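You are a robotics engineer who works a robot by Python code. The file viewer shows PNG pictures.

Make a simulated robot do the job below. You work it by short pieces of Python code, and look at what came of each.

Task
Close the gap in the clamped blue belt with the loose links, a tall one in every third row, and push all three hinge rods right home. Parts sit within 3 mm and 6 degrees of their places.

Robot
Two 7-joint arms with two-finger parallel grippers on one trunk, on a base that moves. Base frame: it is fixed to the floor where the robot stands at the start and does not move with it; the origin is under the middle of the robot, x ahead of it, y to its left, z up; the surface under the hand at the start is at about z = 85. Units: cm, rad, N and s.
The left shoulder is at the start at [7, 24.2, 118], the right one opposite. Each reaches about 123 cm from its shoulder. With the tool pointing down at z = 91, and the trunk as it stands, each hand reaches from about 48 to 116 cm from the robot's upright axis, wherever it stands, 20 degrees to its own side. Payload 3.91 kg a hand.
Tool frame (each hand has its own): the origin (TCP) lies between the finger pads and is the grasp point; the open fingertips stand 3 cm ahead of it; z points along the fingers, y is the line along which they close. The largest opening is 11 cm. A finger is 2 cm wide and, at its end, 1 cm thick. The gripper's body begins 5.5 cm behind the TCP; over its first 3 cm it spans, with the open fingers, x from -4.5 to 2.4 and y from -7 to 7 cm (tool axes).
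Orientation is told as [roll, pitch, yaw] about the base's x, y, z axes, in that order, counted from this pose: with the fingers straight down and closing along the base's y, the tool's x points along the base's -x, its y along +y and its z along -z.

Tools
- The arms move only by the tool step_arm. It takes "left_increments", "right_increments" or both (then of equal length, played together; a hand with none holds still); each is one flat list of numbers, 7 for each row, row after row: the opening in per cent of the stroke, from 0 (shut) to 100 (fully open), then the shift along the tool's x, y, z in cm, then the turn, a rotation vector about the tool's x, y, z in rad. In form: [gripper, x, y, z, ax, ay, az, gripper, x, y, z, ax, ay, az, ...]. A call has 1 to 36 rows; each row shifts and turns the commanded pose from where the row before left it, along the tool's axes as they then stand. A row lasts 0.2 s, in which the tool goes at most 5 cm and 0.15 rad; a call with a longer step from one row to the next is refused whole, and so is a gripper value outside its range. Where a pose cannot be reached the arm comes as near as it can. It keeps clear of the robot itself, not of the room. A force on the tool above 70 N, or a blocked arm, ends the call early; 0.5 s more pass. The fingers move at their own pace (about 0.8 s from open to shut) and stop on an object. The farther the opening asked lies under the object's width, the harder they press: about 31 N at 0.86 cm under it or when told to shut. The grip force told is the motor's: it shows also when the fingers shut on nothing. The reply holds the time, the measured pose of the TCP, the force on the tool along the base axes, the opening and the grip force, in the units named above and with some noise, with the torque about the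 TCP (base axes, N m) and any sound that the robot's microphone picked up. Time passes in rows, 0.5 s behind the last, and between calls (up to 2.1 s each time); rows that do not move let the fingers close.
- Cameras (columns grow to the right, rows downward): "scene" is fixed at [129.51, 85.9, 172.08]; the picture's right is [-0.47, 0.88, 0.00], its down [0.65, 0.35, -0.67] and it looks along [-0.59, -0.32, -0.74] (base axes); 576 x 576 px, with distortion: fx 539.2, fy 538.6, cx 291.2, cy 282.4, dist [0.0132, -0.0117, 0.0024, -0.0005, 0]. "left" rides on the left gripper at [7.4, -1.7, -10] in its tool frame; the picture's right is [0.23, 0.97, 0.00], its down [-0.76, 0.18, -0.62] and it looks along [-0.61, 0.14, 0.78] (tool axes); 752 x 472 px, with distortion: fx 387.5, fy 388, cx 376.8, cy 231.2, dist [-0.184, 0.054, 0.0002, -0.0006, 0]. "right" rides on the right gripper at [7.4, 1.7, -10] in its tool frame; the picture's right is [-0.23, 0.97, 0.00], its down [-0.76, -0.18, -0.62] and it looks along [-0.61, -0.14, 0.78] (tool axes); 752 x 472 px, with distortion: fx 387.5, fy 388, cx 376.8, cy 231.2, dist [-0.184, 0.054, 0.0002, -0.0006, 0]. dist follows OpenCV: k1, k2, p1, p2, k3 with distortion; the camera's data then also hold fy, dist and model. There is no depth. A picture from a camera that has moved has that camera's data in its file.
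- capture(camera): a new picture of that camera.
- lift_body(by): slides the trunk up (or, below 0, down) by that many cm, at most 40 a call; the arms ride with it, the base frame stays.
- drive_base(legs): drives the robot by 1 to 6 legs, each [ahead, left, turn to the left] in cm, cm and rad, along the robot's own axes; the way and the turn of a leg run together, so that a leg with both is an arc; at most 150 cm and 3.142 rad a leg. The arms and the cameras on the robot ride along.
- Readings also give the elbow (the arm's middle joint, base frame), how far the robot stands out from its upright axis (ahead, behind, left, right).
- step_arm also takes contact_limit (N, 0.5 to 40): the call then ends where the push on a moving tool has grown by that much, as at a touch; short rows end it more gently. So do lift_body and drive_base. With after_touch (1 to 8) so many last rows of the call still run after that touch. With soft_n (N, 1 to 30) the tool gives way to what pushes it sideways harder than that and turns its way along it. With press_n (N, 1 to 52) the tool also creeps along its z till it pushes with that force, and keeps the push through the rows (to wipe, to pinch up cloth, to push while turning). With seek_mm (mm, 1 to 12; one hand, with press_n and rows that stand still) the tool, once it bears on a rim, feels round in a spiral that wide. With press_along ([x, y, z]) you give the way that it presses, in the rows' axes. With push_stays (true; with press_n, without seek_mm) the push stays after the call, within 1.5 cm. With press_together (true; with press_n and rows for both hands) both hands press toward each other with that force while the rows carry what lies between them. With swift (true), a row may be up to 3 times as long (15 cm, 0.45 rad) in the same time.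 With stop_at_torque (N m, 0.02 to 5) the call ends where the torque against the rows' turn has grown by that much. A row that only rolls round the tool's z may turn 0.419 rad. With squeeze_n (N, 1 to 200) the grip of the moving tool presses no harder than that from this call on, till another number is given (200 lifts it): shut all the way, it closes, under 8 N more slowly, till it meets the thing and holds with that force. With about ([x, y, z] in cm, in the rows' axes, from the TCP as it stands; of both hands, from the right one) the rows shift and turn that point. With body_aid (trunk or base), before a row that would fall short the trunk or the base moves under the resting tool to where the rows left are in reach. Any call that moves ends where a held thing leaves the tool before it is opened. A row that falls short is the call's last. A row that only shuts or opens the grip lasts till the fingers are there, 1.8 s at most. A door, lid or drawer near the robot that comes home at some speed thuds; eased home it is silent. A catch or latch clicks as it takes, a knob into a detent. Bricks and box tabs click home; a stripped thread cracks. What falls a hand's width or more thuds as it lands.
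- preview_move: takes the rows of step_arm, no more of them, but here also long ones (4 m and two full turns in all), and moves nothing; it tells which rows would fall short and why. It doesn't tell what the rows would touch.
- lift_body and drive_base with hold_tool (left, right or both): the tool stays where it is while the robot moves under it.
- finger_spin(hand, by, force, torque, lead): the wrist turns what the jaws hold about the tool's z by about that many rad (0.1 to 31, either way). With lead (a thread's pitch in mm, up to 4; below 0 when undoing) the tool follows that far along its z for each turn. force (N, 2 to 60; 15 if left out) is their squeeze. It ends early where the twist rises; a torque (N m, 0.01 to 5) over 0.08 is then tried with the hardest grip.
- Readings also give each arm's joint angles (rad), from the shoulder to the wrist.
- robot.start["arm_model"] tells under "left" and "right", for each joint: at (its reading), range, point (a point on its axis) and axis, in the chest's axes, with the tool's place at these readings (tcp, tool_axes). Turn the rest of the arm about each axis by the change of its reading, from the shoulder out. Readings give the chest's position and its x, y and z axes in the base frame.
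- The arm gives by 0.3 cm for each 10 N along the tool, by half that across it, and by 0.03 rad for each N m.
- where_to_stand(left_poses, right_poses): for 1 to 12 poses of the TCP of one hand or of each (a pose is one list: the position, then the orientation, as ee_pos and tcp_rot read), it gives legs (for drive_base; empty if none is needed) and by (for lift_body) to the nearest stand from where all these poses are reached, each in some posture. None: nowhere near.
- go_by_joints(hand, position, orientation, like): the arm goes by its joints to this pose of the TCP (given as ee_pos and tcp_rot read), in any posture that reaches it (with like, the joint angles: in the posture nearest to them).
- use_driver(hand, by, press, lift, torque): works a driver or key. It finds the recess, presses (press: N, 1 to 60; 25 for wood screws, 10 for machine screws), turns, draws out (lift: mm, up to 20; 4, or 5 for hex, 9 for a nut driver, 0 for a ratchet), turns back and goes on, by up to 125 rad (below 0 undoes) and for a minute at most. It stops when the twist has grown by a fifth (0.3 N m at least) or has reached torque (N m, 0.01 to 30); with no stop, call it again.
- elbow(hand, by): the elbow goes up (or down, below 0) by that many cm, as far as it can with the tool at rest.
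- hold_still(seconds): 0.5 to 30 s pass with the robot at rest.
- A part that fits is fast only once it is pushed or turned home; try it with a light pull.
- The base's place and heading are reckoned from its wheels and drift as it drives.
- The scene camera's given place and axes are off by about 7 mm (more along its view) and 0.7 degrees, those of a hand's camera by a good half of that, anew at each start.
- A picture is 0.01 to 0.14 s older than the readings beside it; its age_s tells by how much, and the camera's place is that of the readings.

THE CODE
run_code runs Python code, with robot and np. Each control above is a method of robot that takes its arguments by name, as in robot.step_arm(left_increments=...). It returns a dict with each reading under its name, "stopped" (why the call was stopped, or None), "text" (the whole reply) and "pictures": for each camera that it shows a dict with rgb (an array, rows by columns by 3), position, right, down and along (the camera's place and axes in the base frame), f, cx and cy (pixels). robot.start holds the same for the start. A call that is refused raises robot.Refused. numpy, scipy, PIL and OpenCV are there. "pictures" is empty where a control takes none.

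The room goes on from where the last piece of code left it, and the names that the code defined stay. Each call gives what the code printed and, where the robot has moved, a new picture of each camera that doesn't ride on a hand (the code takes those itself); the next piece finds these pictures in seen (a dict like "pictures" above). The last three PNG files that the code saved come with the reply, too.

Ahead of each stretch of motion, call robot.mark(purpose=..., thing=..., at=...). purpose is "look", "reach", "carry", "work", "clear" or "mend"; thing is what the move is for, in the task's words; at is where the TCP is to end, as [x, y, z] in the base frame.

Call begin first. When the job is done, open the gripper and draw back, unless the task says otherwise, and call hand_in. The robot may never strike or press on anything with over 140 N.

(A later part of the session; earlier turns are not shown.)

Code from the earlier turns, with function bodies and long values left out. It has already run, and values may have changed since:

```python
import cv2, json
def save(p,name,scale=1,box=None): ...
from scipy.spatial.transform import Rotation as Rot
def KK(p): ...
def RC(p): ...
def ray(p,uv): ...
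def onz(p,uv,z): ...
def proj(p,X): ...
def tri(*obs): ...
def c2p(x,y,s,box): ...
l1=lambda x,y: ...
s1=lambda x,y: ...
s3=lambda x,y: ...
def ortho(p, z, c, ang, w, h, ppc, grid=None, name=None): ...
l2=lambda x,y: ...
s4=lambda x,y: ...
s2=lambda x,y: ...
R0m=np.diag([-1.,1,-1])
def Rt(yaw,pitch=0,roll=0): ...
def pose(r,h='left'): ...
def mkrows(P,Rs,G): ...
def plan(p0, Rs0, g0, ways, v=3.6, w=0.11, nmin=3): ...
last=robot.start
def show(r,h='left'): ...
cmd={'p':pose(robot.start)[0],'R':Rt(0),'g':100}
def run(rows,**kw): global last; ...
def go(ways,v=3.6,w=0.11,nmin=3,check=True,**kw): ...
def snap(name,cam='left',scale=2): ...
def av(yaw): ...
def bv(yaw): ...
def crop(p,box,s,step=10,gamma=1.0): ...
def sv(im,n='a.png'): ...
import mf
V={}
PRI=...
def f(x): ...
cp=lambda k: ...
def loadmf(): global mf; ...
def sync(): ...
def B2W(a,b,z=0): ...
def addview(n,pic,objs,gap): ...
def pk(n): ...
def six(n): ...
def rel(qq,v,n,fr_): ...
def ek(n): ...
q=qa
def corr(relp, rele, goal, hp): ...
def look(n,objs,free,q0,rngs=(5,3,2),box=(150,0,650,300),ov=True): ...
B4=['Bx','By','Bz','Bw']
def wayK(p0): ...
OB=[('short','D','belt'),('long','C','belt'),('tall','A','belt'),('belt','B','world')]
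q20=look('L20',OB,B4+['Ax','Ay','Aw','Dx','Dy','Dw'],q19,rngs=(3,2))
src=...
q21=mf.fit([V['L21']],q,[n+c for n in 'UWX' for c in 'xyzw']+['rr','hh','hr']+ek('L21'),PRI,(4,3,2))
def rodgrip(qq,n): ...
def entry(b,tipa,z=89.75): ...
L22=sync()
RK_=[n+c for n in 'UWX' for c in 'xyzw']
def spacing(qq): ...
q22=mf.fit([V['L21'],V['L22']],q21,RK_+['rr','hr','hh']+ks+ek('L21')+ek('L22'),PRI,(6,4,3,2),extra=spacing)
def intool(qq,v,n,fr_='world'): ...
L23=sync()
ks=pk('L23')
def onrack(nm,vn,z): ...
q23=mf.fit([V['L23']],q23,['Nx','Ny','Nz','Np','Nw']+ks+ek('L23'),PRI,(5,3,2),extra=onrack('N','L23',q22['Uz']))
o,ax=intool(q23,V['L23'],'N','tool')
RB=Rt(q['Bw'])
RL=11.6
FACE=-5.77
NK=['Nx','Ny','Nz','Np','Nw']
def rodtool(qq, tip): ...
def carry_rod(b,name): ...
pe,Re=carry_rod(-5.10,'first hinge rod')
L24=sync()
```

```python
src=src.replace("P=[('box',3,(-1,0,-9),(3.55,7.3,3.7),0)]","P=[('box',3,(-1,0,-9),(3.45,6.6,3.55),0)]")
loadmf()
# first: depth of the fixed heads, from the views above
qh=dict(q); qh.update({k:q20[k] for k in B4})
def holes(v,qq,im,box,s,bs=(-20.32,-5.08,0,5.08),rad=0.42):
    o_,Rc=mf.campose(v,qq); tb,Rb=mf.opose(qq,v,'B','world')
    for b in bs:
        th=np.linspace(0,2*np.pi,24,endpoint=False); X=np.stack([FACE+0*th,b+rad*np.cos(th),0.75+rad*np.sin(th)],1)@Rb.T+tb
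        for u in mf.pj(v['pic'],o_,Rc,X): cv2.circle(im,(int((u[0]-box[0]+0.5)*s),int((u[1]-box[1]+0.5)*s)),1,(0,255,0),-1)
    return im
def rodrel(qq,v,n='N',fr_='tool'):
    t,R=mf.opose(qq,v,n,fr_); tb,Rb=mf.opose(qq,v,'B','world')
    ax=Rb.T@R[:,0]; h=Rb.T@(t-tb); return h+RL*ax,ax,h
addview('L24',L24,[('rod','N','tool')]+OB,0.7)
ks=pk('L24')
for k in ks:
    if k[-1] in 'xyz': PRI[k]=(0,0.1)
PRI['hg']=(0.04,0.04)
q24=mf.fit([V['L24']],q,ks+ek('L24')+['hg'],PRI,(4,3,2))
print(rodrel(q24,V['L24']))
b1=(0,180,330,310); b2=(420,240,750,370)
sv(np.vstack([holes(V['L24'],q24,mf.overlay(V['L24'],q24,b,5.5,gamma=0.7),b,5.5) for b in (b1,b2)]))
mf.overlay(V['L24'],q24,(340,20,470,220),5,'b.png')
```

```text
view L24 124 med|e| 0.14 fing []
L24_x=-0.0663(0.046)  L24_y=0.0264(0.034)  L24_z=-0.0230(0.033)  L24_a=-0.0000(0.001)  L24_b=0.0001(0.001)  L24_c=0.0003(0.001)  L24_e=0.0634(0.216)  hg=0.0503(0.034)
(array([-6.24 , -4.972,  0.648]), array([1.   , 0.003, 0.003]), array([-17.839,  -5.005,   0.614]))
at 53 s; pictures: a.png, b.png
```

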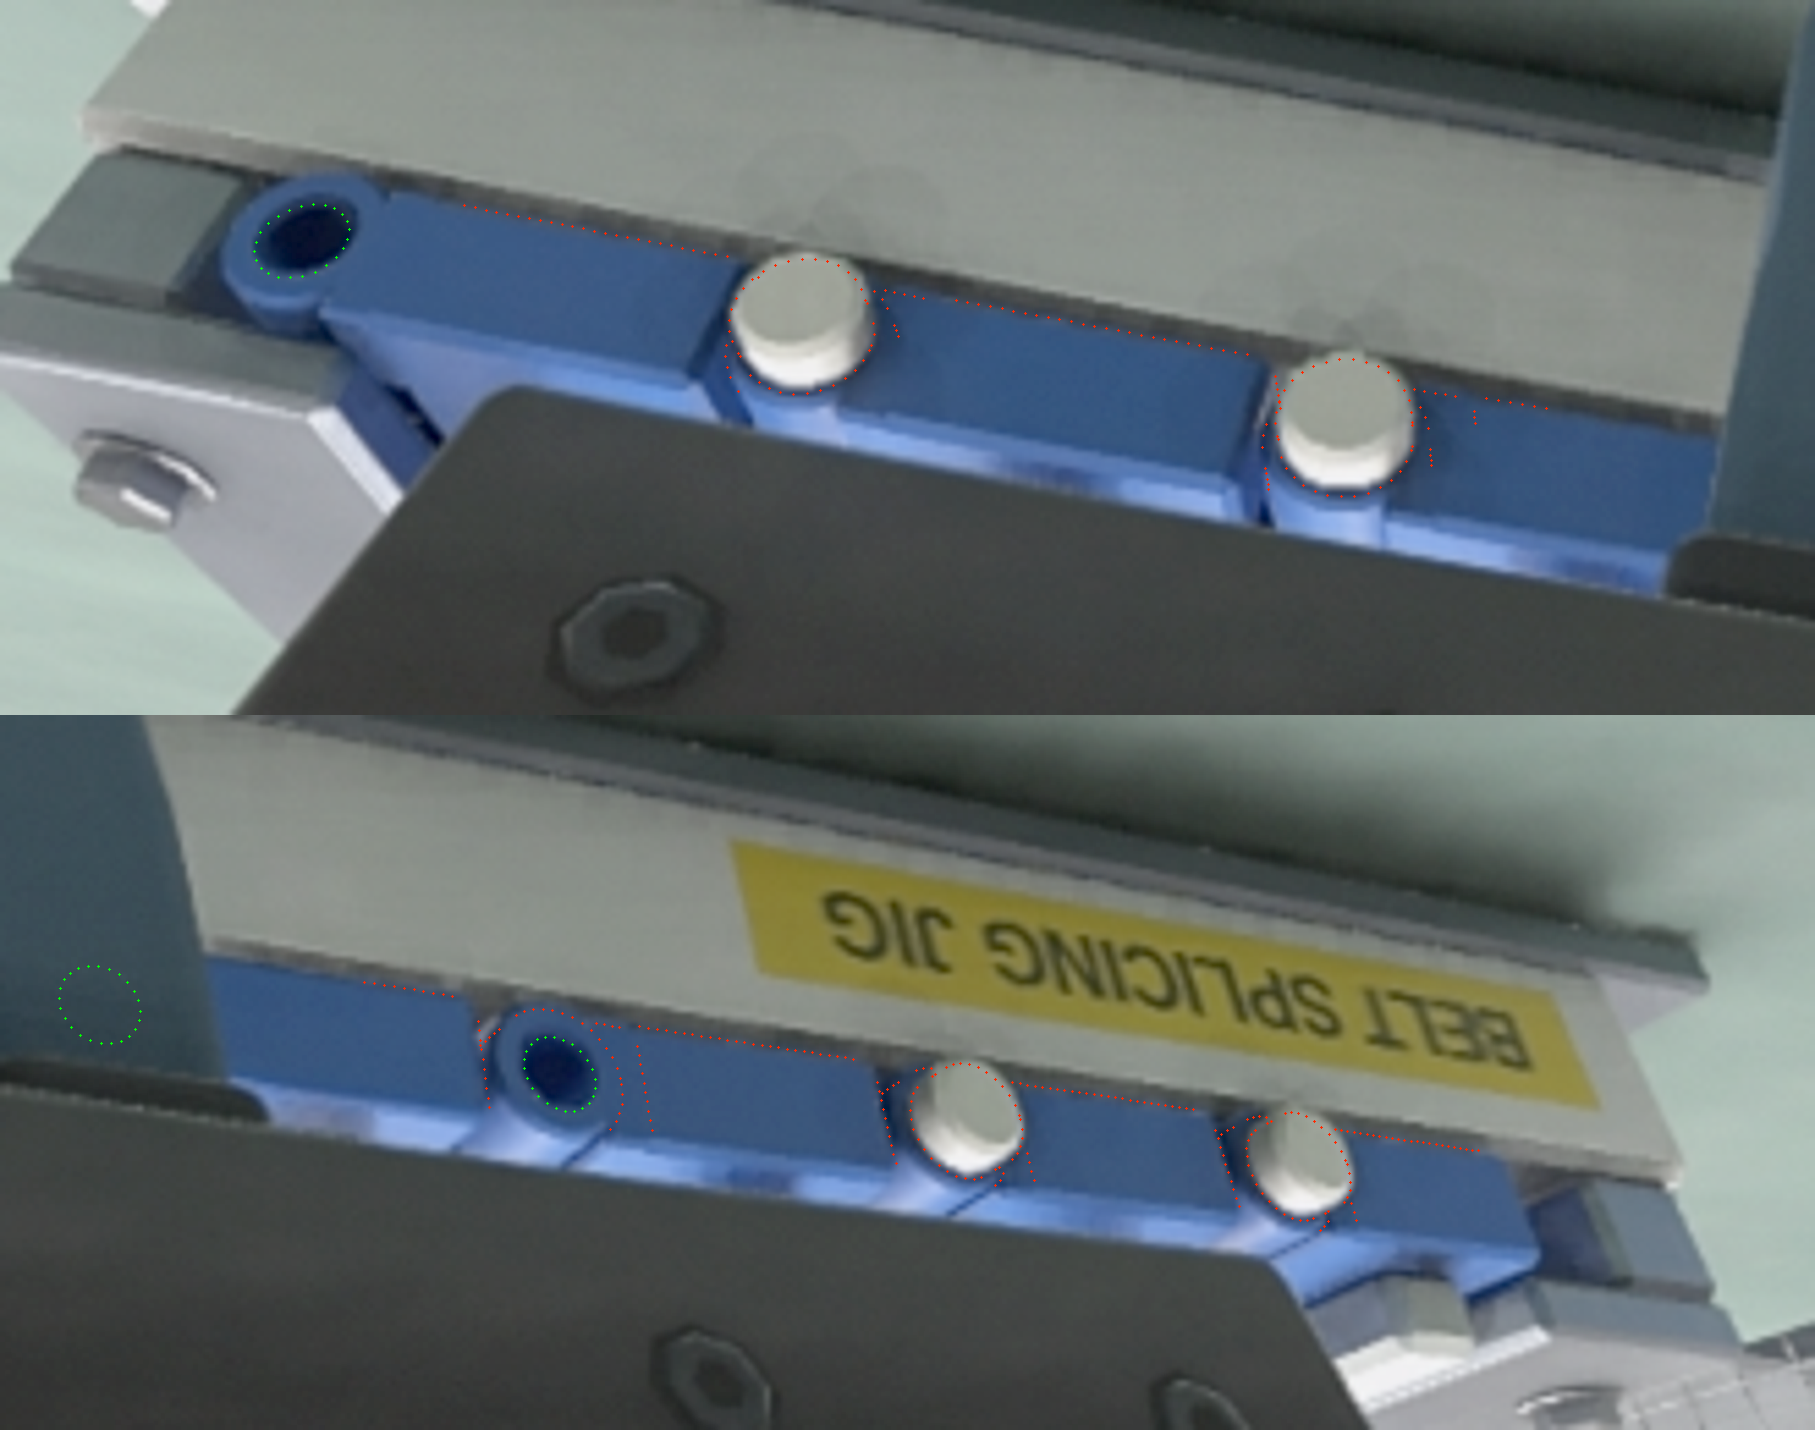

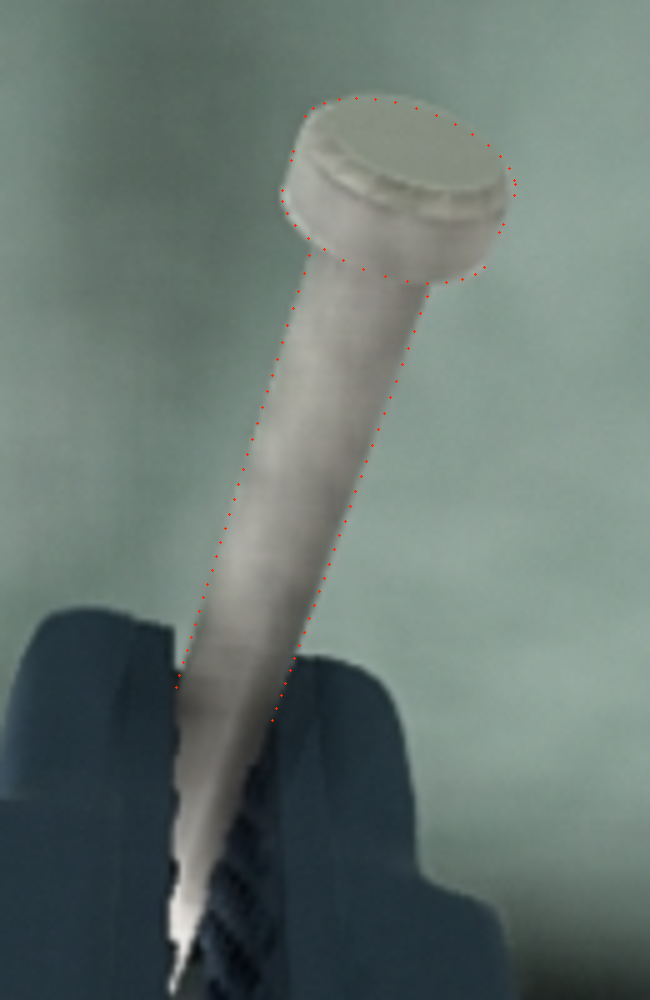

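```python
def scenecheck(qq,vn,box=(245,235,335,320),n='N'):
    Sp=robot.capture(camera='scene')['pictures']['scene']
    tip,ax,h=rodrel(qq,V[vn],n)
    v=mf.mkview(Sp,'scene',[('rod','Y','belt')]+OB); v['name']='Sn'
    qs=dict(qq); qs.update(Yx=h[0],Yy=h[1],Yz=h[2],Yw=ax[1],Yp=-ax[2],Yr=0)
    v2=dict(v); v2['objs']=OB
    qs=mf.fit([v2],qs,['Sa','Sb','Sc']+ek('Sn'),{**PRI,**{k:(q[k],0.003) for k in ['Sa','Sb','Sc']}},(2,2),verbose=False)
    # lateral image offset of the shaft along its visible length
    o_,Rc=mf.campose(v,qs); t,R=mf.opose(qs,v,'Y','belt'); red=Sp['rgb'][...,0].astype(float); out=[]
    from scipy.ndimage import map_coordinates as mc
    for s in np.arange(6.5,11.1,0.75):
        u=mf.pj(Sp,o_,Rc,t+s*R[:,0])[0]; tg=mf.pj(Sp,o_,Rc,t+(s+.1)*R[:,0])[0]-u; nn=np.array([tg[1],-tg[0]]); nn/=np.linalg.norm(nn)
        kb=(mf.pj(Sp,o_,Rc,t+s*R[:,0]+bv(q['Bw']))[0]-u)@nn; kz=(mf.pj(Sp,o_,Rc,t+s*R[:,0]+[0,0,1])[0]-u)@nn
        x=np.arange(-4,4.01,0.25); tt=tg/np.linalg.norm(tg)
        pr=np.mean([mc(red,[u[1]+x*nn[1]+e*tt[1],u[0]+x*nn[0]+e*tt[0]],order=1) for e in(-1,0,1)],0)
        w=np.maximum(pr-(pr.max()+max(pr[0],pr[-1]))/2,0); out.append((s,round(float((w*x).sum()/w.sum()/kb),2)))
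    print('scene: b-equivalent offset along shaft',out,'z weight',kz/kb)
    return mf.overlay(v,qs,box,11)
sv(scenecheck(q24,'L24'))
```

```text
scene: b-equivalent offset along shaft [(np.float64(6.5), 0.06), (np.float64(7.25), 0.03), (np.float64(8.0), 0.03), (np.float64(8.75), 0.03), (np.float64(9.5), 0.05), (np.float64(10.25), 0.04), (np.float64(11.0), 0.01)] z weight -0.3019714463451763
at 53 s; pictures: a.png
```

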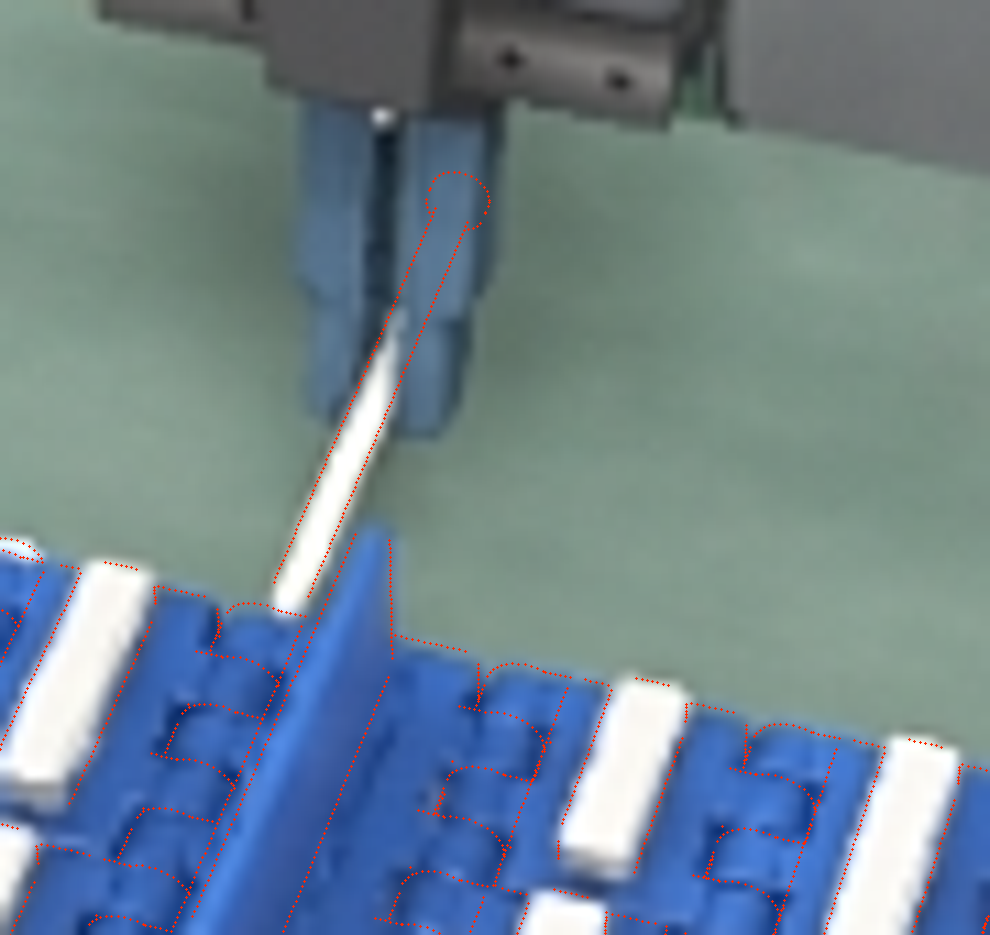

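```python
def rodmove(qq,vn,goal,gain=1.0,again=0.0):
    # tool pose that takes the tip from its measured place to goal (belt frame); gain on the sideways part, again on the direction
    tip,ax,h=rodrel(qq,V[vn]); Rb=Rot.from_euler('z',q['Bw']).as_matrix()
    dv=np.array(goal)-tip; dv[1:]*=gain
    dR=Rot.from_rotvec(Rb@np.cross(ax,[1,0,0])*again).as_matrix()
    o_=cmd['p']+cmd['R']@R0m@(np.array([qq['Nx'],qq['Ny'],qq['Nz']])+RL*Rot.from_euler('xyz',[0,qq['Np'],qq['Nw']]).as_matrix()[:,0])
    return o_+Rb@dv+dR@(cmd['p']-o_),dR@cmd['R']
def rodlook(n,q0,free=[]):
    pic=sync(); addview(n,pic,[('rod','N','tool')]+OB,0.7); ks=pk(n)
    for k in ks:
        if k[-1] in 'xyz': PRI[k]=(0,0.1)
    qq=mf.fit([V[n]],q0,ks+ek(n)+free,PRI,(4,3,2)); print('tip,axis,head',*rodrel(qq,V[n])); return qq
q['hg']=0.05
robot.mark(purpose='work',thing='first hinge rod',at=[float(x) for x in pe+5.5*av(q['Bw'])])
p1,R1=rodmove(q24,'L24',[-6.0,-5.10,0.74],0.6,0.5); p2,R2=rodmove(q24,'L24',[-5.6,-5.10,0.74],0.6,0.5)
r=go([(p1,R1,0),(p2,R2,0)],v=0.25,contact_limit=6)
q25=rodlook('L25',q)
sv(np.vstack([holes(V['L25'],q25,mf.overlay(V['L25'],q25,b,5.5,gamma=0.7),b,5.5) for b in (b1,b2)]))
```

```text
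t 54.2 stopped None | pos [59.43, 45.87, 91.92] rot [0.005, -0.262, 0.203] F [0.0, -0.4, -0.1] T [0.0, -0.01, -0.01] gap 0.54 grip 31.0
   joints [0.998, 1.45, -1.114, 2.26, 1.213, -1.388, 1.03] chest [0.97, 0.43, 117.46]
    ["left joints allow a turn about the tool's z of: [4.014, -1.92]"]
   meas-cmd [ 0.121  0.004 -0.005] [ 0.001  0.002 -0.001]
tool [59.268 45.824 92.022] [ 0.005 -0.264  0.203]  minus cmd [-0.041 -0.042  0.097] [ 0.002 -0.    -0.002]
 view L25 132 med|e| 0.16 fing []
L25_x=-0.0606(0.039)  L25_y=0.0283(0.033)  L25_z=-0.0546(0.031)  L25_a=-0.0018(0.001)  L25_b=-0.0002(0.001)  L25_c=0.0012(0.001)  L25_e=0.0784(0.218)
tip,axis,head [-5.642 -5.087  0.772] [1.    0.001 0.002] [-17.242  -5.095   0.75 ]
at 54 s; pictures: scene, a.png
```

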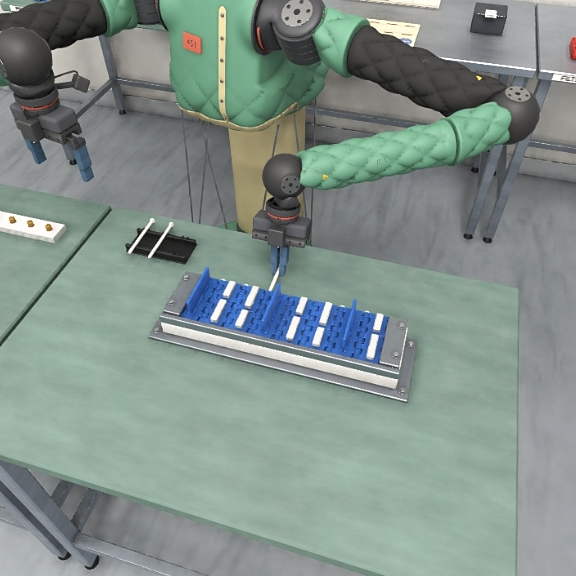

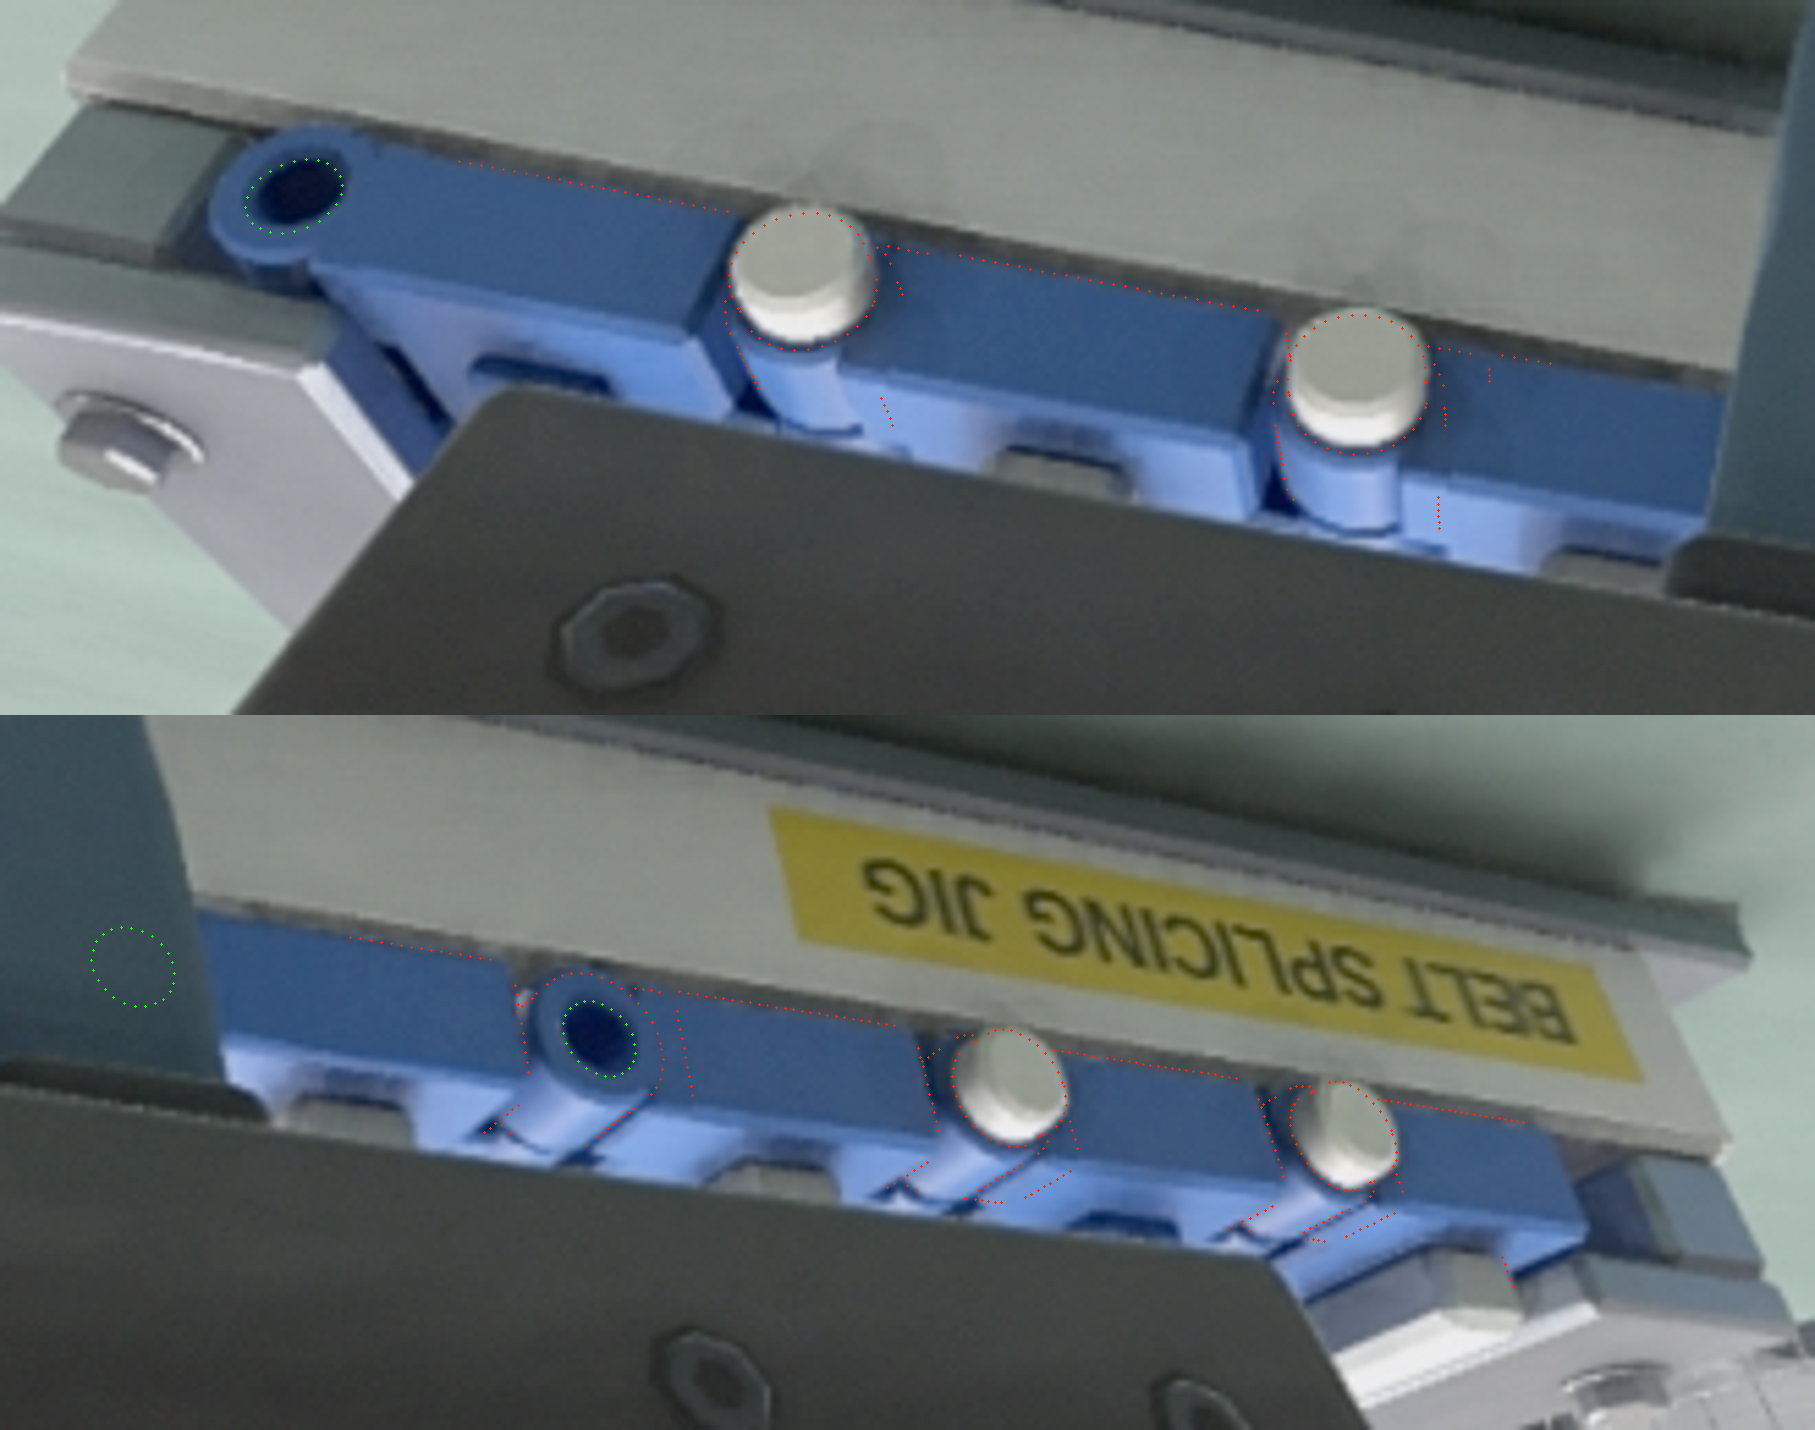

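```python
p2,R2=rodmove(q25,'L25',[-0.55,-5.09,0.75],1.0,0.0)
r=go([(p2,R2,0)],v=0.45,contact_limit=10)
q26=rodlook('L26',q)
mf.overlay(V['L26'],q26,(100,0,700,330),3,'a.png',gamma=0.8)
```

```text
t 57.6 stopped None | pos [64.37, 46.97, 91.98] rot [0.004, -0.258, 0.201] F [0.0, 0.0, -1.7] T [-0.06, 0.06, -0.02] gap 0.54 grip 30.8
   joints [1.04, 1.379, -1.129, 2.149, 1.222, -1.407, 0.967] chest [0.91, 0.51, 117.73]
    ["left joints allow a turn about the tool's z of: [3.84, -2.094]"]
   meas-cmd [ 0.113  0.125 -0.021] [-0.002  0.006 -0.002]
tool [64.337 46.963 91.915] [ 0.006 -0.259  0.2  ]  minus cmd [ 0.08   0.118 -0.085] [ 0.     0.005 -0.002]
 view L26 202 med|e| 0.17 fing []
L26_x=-0.1354(0.018)  L26_y=-0.0506(0.014)  L26_z=0.0565(0.017)  L26_a=-0.0017(0.001)  L26_b=-0.0003(0.001)  L26_c=0.0005(0.001)  L26_e=-0.0306(0.147)
tip,axis,head [-0.548 -5.073  0.739] [ 1.    -0.002 -0.003] [-12.148  -5.045   0.775]
at 58 s; pictures: scene, a.png
```

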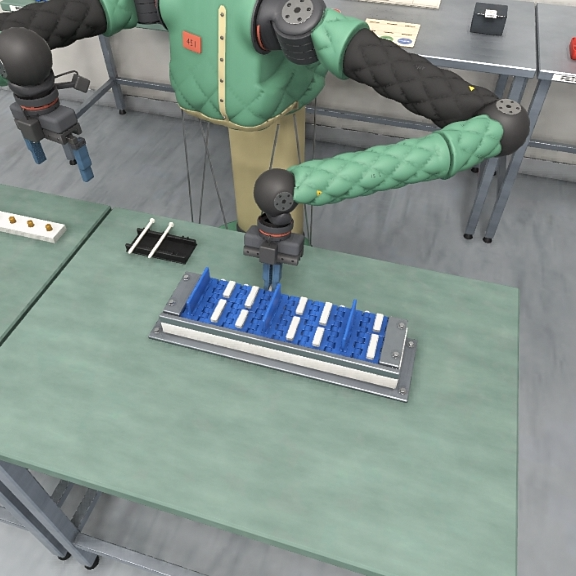

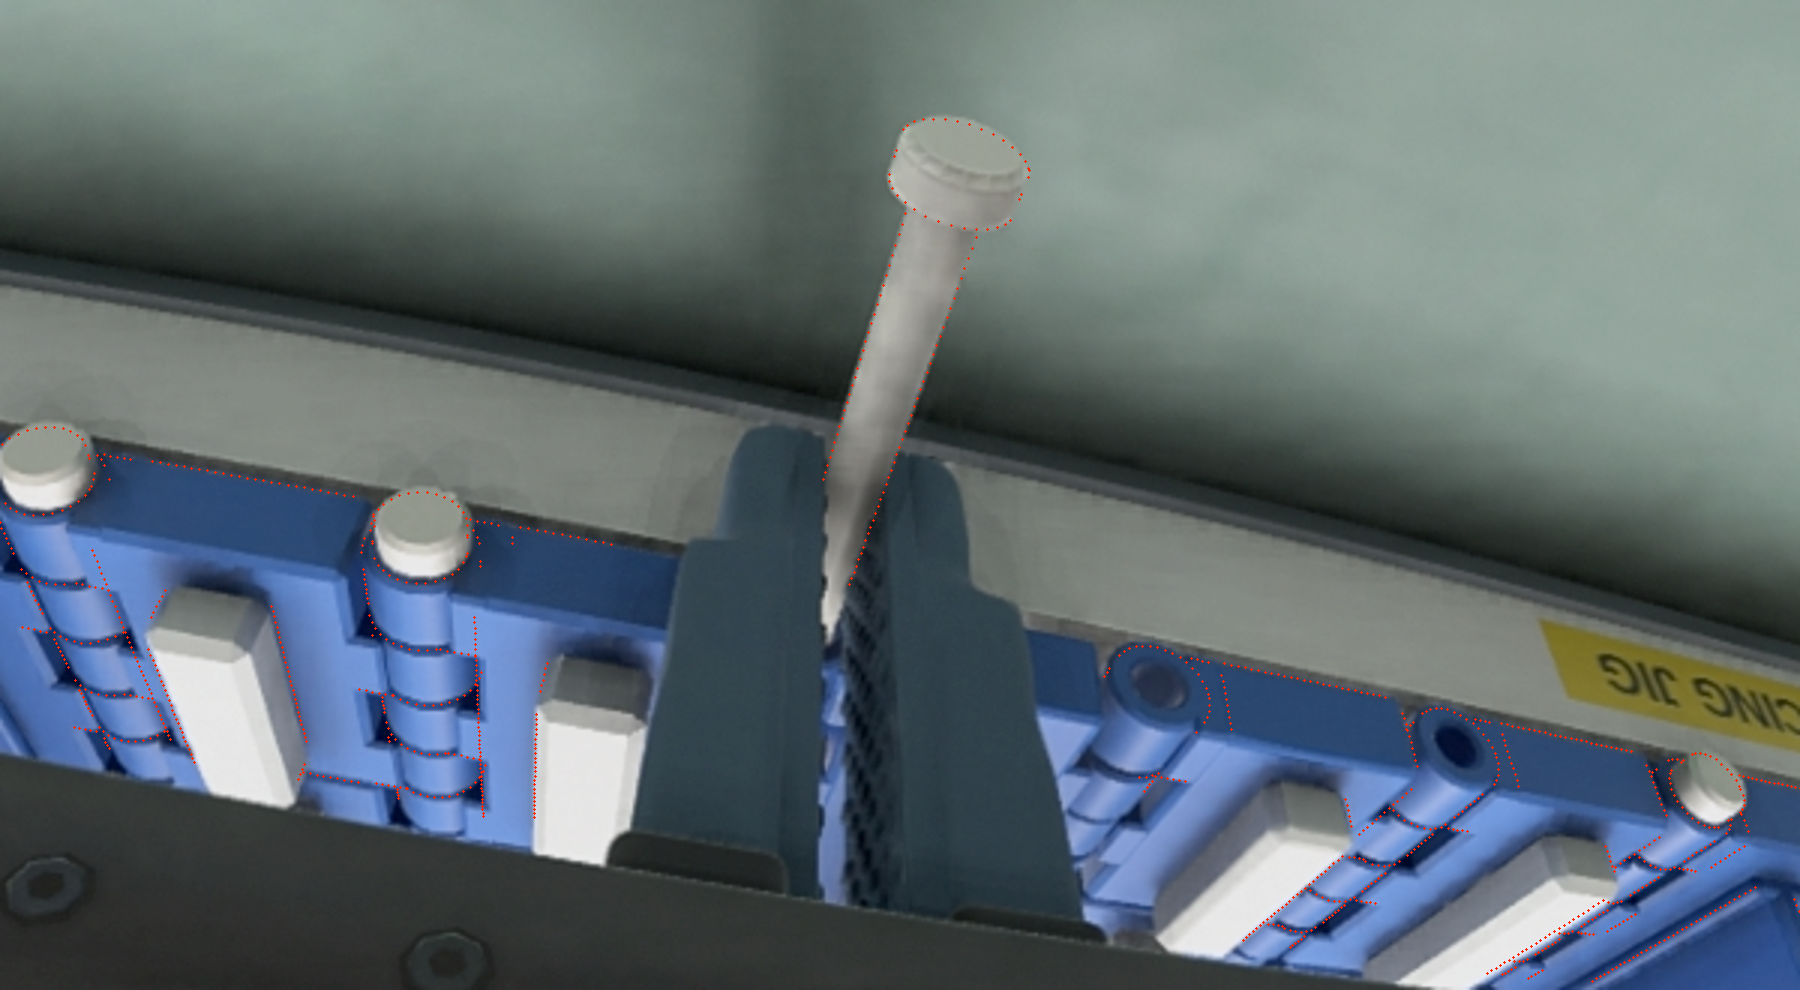

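```python
def truepose(qq,vn): return mf.vtool(V[vn],qq)
def adopt(qq,vn):
    cmd['p'],cmd['R']=truepose(qq,vn)
def behind(qq,vn,b):
    adopt(qq,vn); tip,ax,h=rodrel(qq,V[vn])
    pb=B2W(h[0]-0.4-0.6-1.0,b,q['Bz']+0.12+3)
    robot.mark(purpose='reach',thing='head of the hinge rod',at=[float(x) for x in pb])
    rows=[20,0,0,0,0,0,0]+plan(cmd['p'],cmd['R'],22,[(pb,RB,22)],v=1.5,w=0.06)
    return run(rows)
r=behind(q26,'L26',-5.08)
def freerod(n,q0,key,init):
    pic=sync(); addview(n,pic,[('rod',key,'belt')]+OB,last['left_finger_gap']); ks=pk(n)
    for k in ks:
        if k[-1] in 'xyz': PRI[k]=(0,0.1)
    qq=dict(q0); qq.update({key+'x':init[0],key+'y':init[1],key+'z':init[2],key+'p':-0.01,key+'w':0})
    def inhole(z):
        t=np.array([z[key+c] for c in 'xyz']); s=-4.0-t[0]
        return [(t[1]+s*z[key+'w']-init[1])/0.05,(t[2]-s*z[key+'p']-0.72)/0.03,z[key+'p']/0.02,z[key+'w']/0.015]
    qq=mf.fit([V[n]],qq,ks+ek(n)+[key+c for c in 'xyzpw'],PRI,(5,3,2),extra=inhole); return qq
q27=freerod('L27',q,'E',(-12.15,-5.08,0.65))
t,R=truepose(q27,'L27'); print('tcp in belt',Rot.from_euler('z',-q['Bw']).apply(t-[q['Bx'],q['By'],q['Bz']]))
mf.overlay(V['L27'],q27,(100,0,700,330),3,'a.png',gamma=0.8)
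```

```text
t 59.9 stopped None | pos [58.24, 45.67, 92.22] rot [-0.004, -0.005, 0.201] F [-0.3, 0.4, -0.5] T [-0.01, 0.0, 0.01] gap 2.42 grip 0.1
   joints [1.035, 1.403, -1.114, 2.182, 1.449, -1.55, 0.96] chest [0.88, 0.5, 117.74]
    ["left joints allow a turn about the tool's z of: [3.84, -1.92]"]
   meas-cmd [0.135 0.016 0.064] [-0.003 -0.006 -0.002]
tool [58.147 45.72  92.3  ] [-0.003 -0.007  0.2  ]  minus cmd [0.042 0.066 0.144] [-0.001 -0.008 -0.003]
 view L27 26 med|e| 0.07 fing []
L27_x=0.0008(0.099)  L27_y=-0.0041(0.061)  L27_z=0.0079(0.098)  L27_a=-0.0000(0.001)  L27_b=-0.0000(0.001)  L27_c=-0.0000(0.001)  L27_e=-0.0977(0.201)  Ex=-12.4118(0.183)  Ey=-5.0937(0.065)  Ez=0.6938(0.162)  Ep=-0.0030(0.019)  Ew=0.0018(0.007)
tcp in belt [-14.094  -5.028   3.272]
at 60 s; pictures: scene, a.png
```

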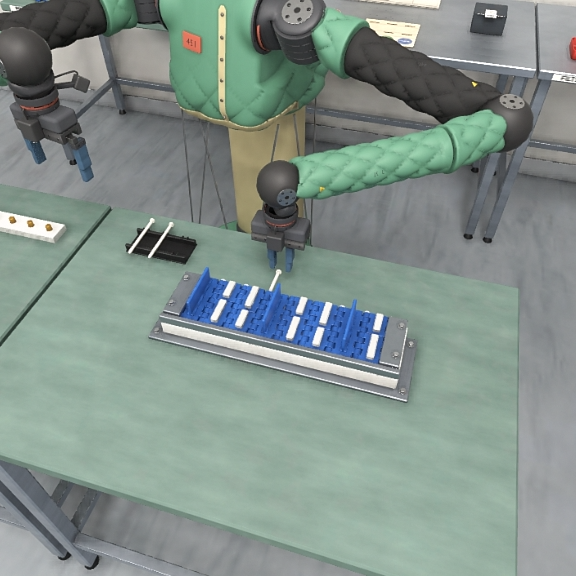

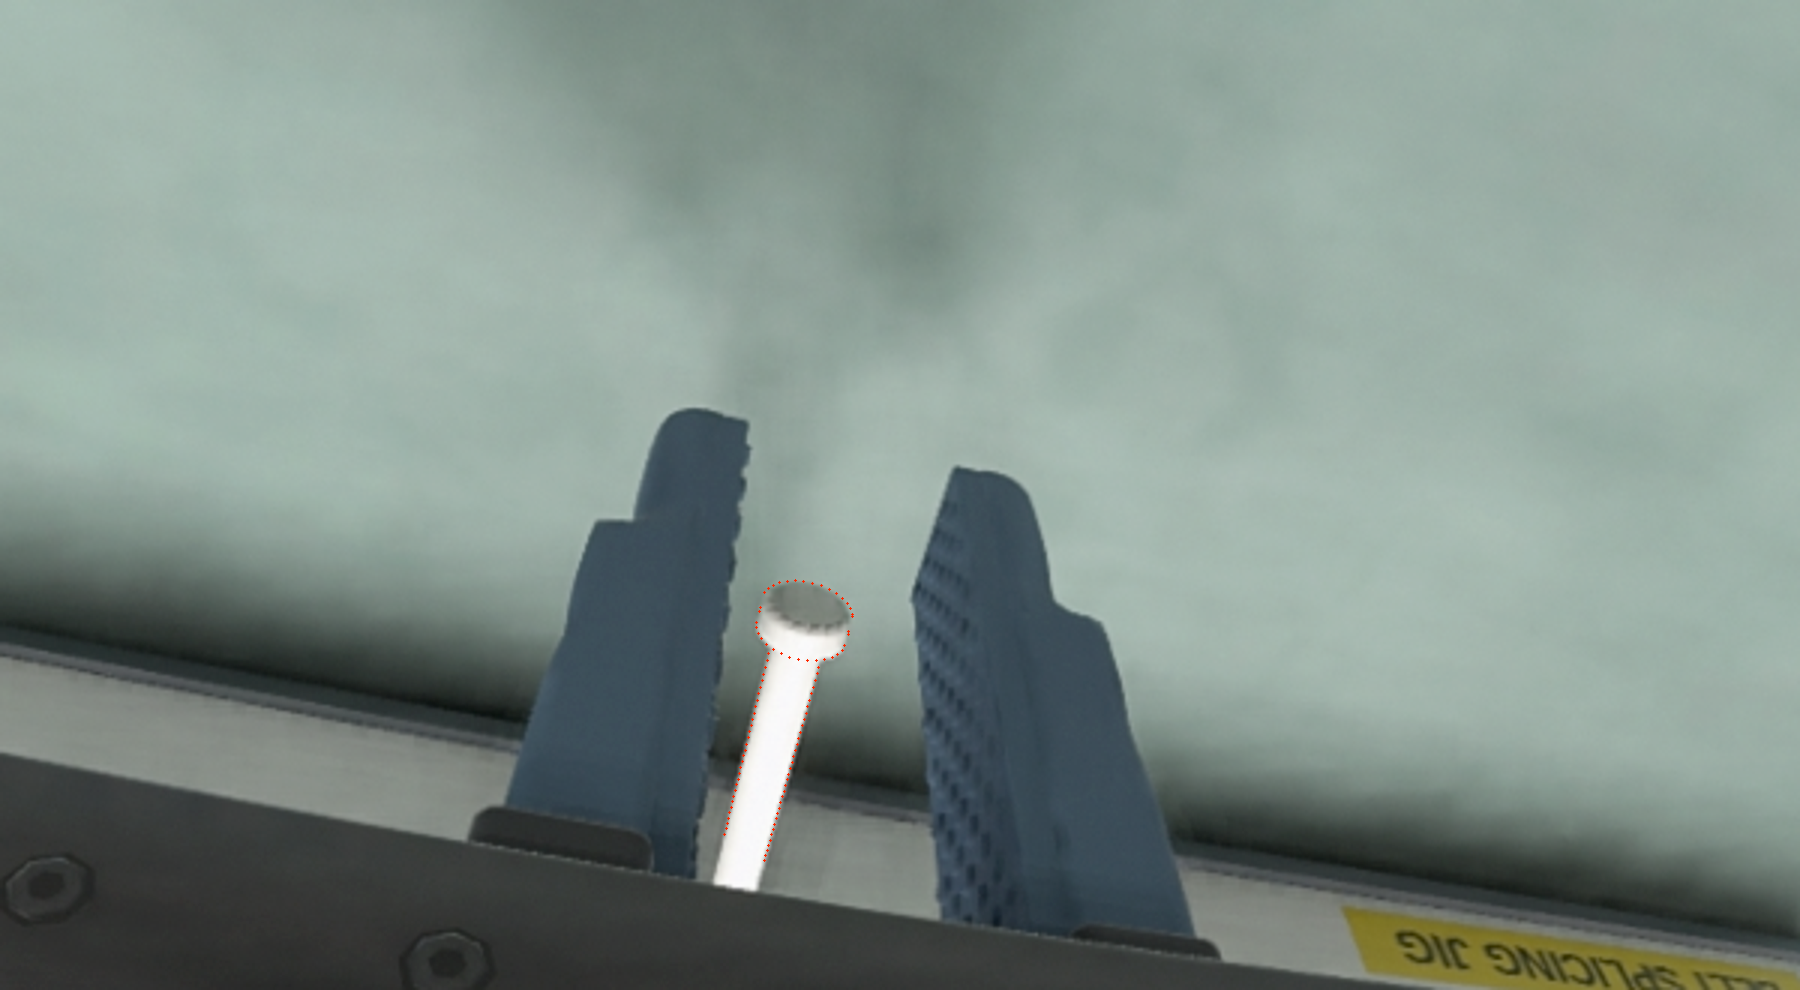

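```python
def tcpb(t): return Rot.from_euler('z',-q['Bw']).apply(np.array(t)-[q['Bx'],q['By'],q['Bz']])
def push(b,name,lim=15,aend=-6.85):
    a0=tcpb(cmd['p'])[0]
    robot.mark(purpose='work',thing=name,at=[float(x) for x in B2W(-7.15,b,q['Bz']+3.12)])
    p1=B2W(a0,b,q['Bz']+2.92)
    rows=mkrows([cmd['p'],(cmd['p']+p1)/2,p1],[cmd['R'],cmd['R'],RB],[0,0,0])+[0]*7
    P=[p1]; a=a0
    while a<aend-1e-6:
        st=0.3 if a<a0+0.8 else (0.48 if a<-8.2 else 0.2); a=min(a+st,aend)
        P.append(B2W(a,b,q['Bz']+np.interp(a,[-13.5,-9.5],[2.92,3.14])))
    rows+=mkrows(P,[RB]*len(P),[0]*len(P))
    r=run(rows,contact_limit=lim); print('tcp in belt',tcpb(r['left_ee_pos']),'force in belt',Rot.from_euler('z',-q['Bw']).apply(r['left_ft_force'])); return r
r=push(-5.08,'first hinge rod')
def headlook(n,q0):
    pic=sync(); addview(n,pic,OB,max(0.1,last['left_finger_gap'])); ks=pk(n)
    for k in ks:
        if k[-1] in 'xyz': PRI[k]=(0,0.1)
    qq=mf.fit([V[n]],q0,ks+ek(n),PRI,(4,3,2)); print('tcp in belt (picture)',tcpb(truepose(qq,n)[0])); return qq
q28=headlook('L28',q)
save(V['L28']['pic'],'a.png',2)
save(robot.capture(camera='scene')['pictures']['scene'],'b.png',8,(220,240,350,350))
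```

```text
t 64.7 stopped None | pos [64.99, 46.92, 91.97] rot [0.002, 0.014, 0.199] F [-10.2, -3.0, 0.0] T [-0.1, 0.23, -0.01] gap 0.01 grip 22.5
   joints [1.075, 1.297, -1.122, 2.016, 1.443, -1.604, 0.887] chest [1.0, 0.43, 117.86]
    ["left joints allow a turn about the tool's z of: [3.84, -2.094]"]
   meas-cmd [-0.264 -0.202 -0.206] [-0.001  0.014 -0.004]
tcp in belt [-7.149 -5.225  2.934] force in belt [-10.595  -0.887   0.   ]
tool [64.866 46.984 91.98 ] [0.001 0.012 0.2  ]  minus cmd [-0.388 -0.138 -0.196] [-0.002  0.012 -0.003]
 view L28 147 med|e| 0.14 fing []
L28_x=0.0519(0.015)  L28_y=0.0248(0.013)  L28_z=0.0496(0.021)  L28_a=-0.0007(0.001)  L28_b=-0.0002(0.001)  L28_c=0.0009(0.001)  L28_e=-0.1170(0.193)
tcp in belt (picture) [-7.202 -5.123  2.994]
at 65 s; pictures: scene, a.png, b.png
```

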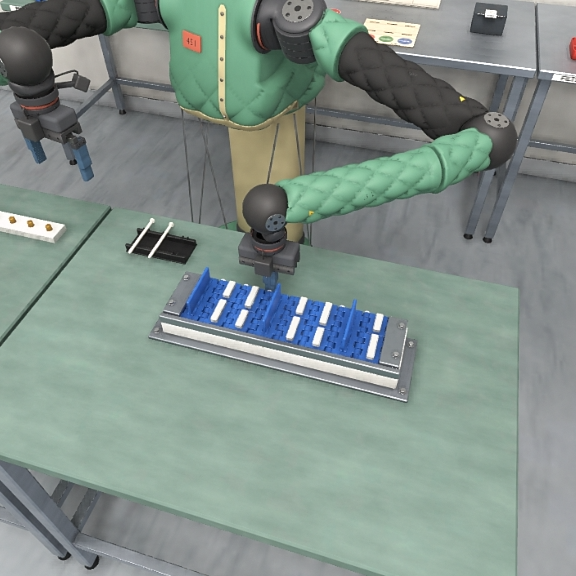

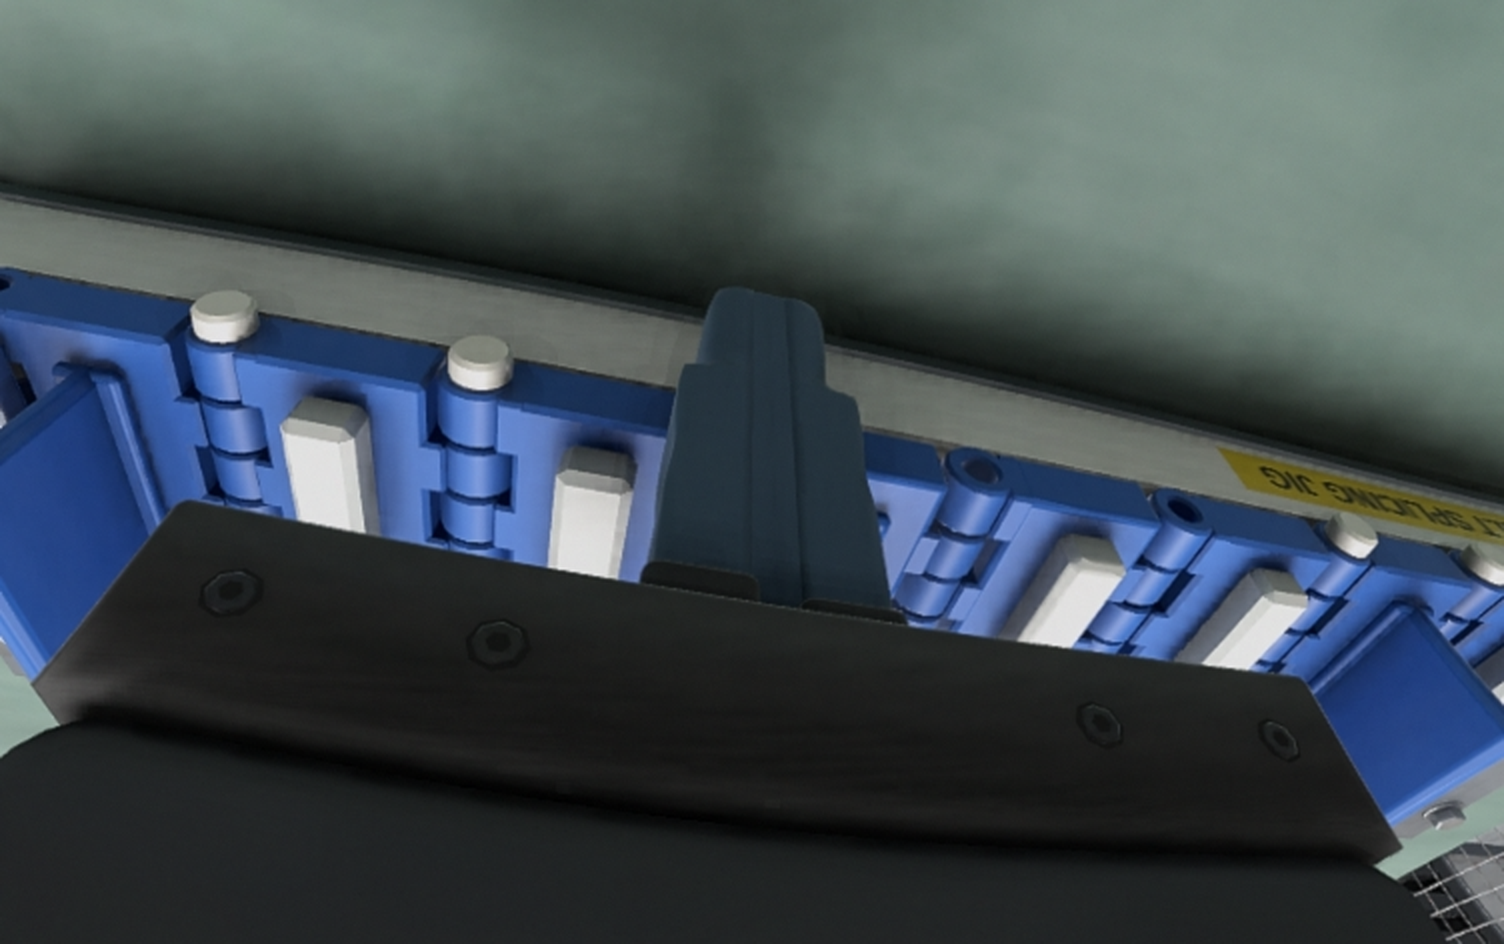

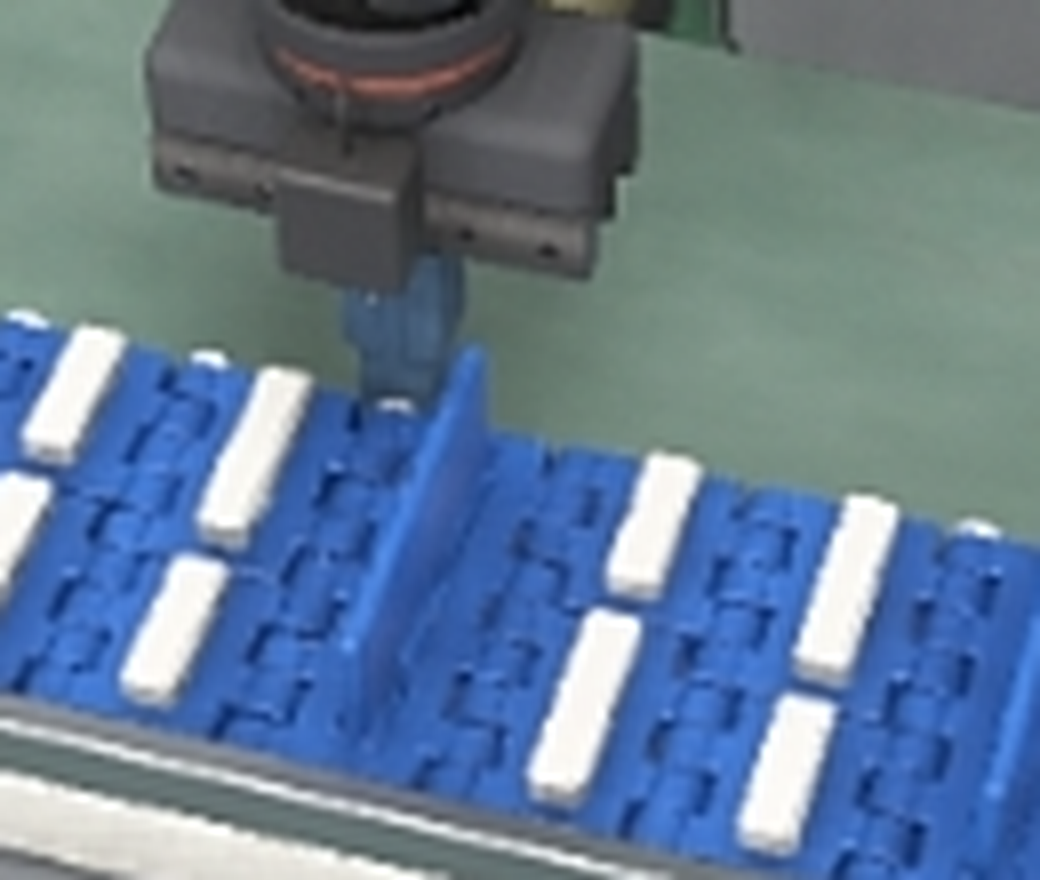

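```python
dv=cmd['R'].T@(0.12*av(q['Bw'])+[0,0,0.02])
r=run([0,*map(float,dv),0,0,0]*3,contact_limit=15)
print('force in belt',Rot.from_euler('z',-q['Bw']).apply(r['left_ft_force']))
q29=headlook('L29',q)
qq=mf.fit([V['L29']],q29,['Ax','Dx','Dy'],{},(3,2))
mf.overlay(V['L29'],q29,(300,100,700,330),4,'a.png',gamma=0.8)
```

```text
t 66.0 stopped stopped in row 3 (left hand): the force on the tool changed by as much as was asked; the commanded pose now lies on the row's line, as far along as the tool got | pos [65.1, 46.92, 91.8] rot [0.005, 0.022, 0.199] F [-6.5, -0.8, 0.2] T [-0.01, 0.06, 0.05] gap 0.01 grip 21.9
   joints [1.073, 1.293, -1.122, 2.014, 1.445, -1.613, 0.888] chest [1.01, 0.48, 117.91]
    ["left joints allow a turn about the tool's z of: [3.84, -2.094]", "stopped in row 3 (left hand): the force on the tool changed by as much as was asked; the commanded pose now lies on the row's line, as far along as the tool got"]
   meas-cmd [0. 0. 0.] [0. 0. 0.]
force in belt [-6.528  0.524  0.2  ]
tool [64.896 46.927 91.9  ] [0.007 0.021 0.201]  minus cmd [-0.204  0.007  0.1  ] [ 0.002 -0.001  0.002]
 view L29 145 med|e| 0.12 fing []
L29_x=0.0553(0.016)  L29_y=0.0011(0.013)  L29_z=0.0048(0.021)  L29_a=-0.0003(0.001)  L29_b=-0.0001(0.001)  L29_c=0.0001(0.001)  L29_e=-0.0587(0.194)
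tcp in belt (picture) [-7.185 -5.21   2.869]
 view L29 148 med|e| 0.10 fing []
Ax=0.0213(0.113)  Dx=-3.2582(0.022)  Dy=2.5329(0.031)
at 66 s; pictures: scene, a.png
```

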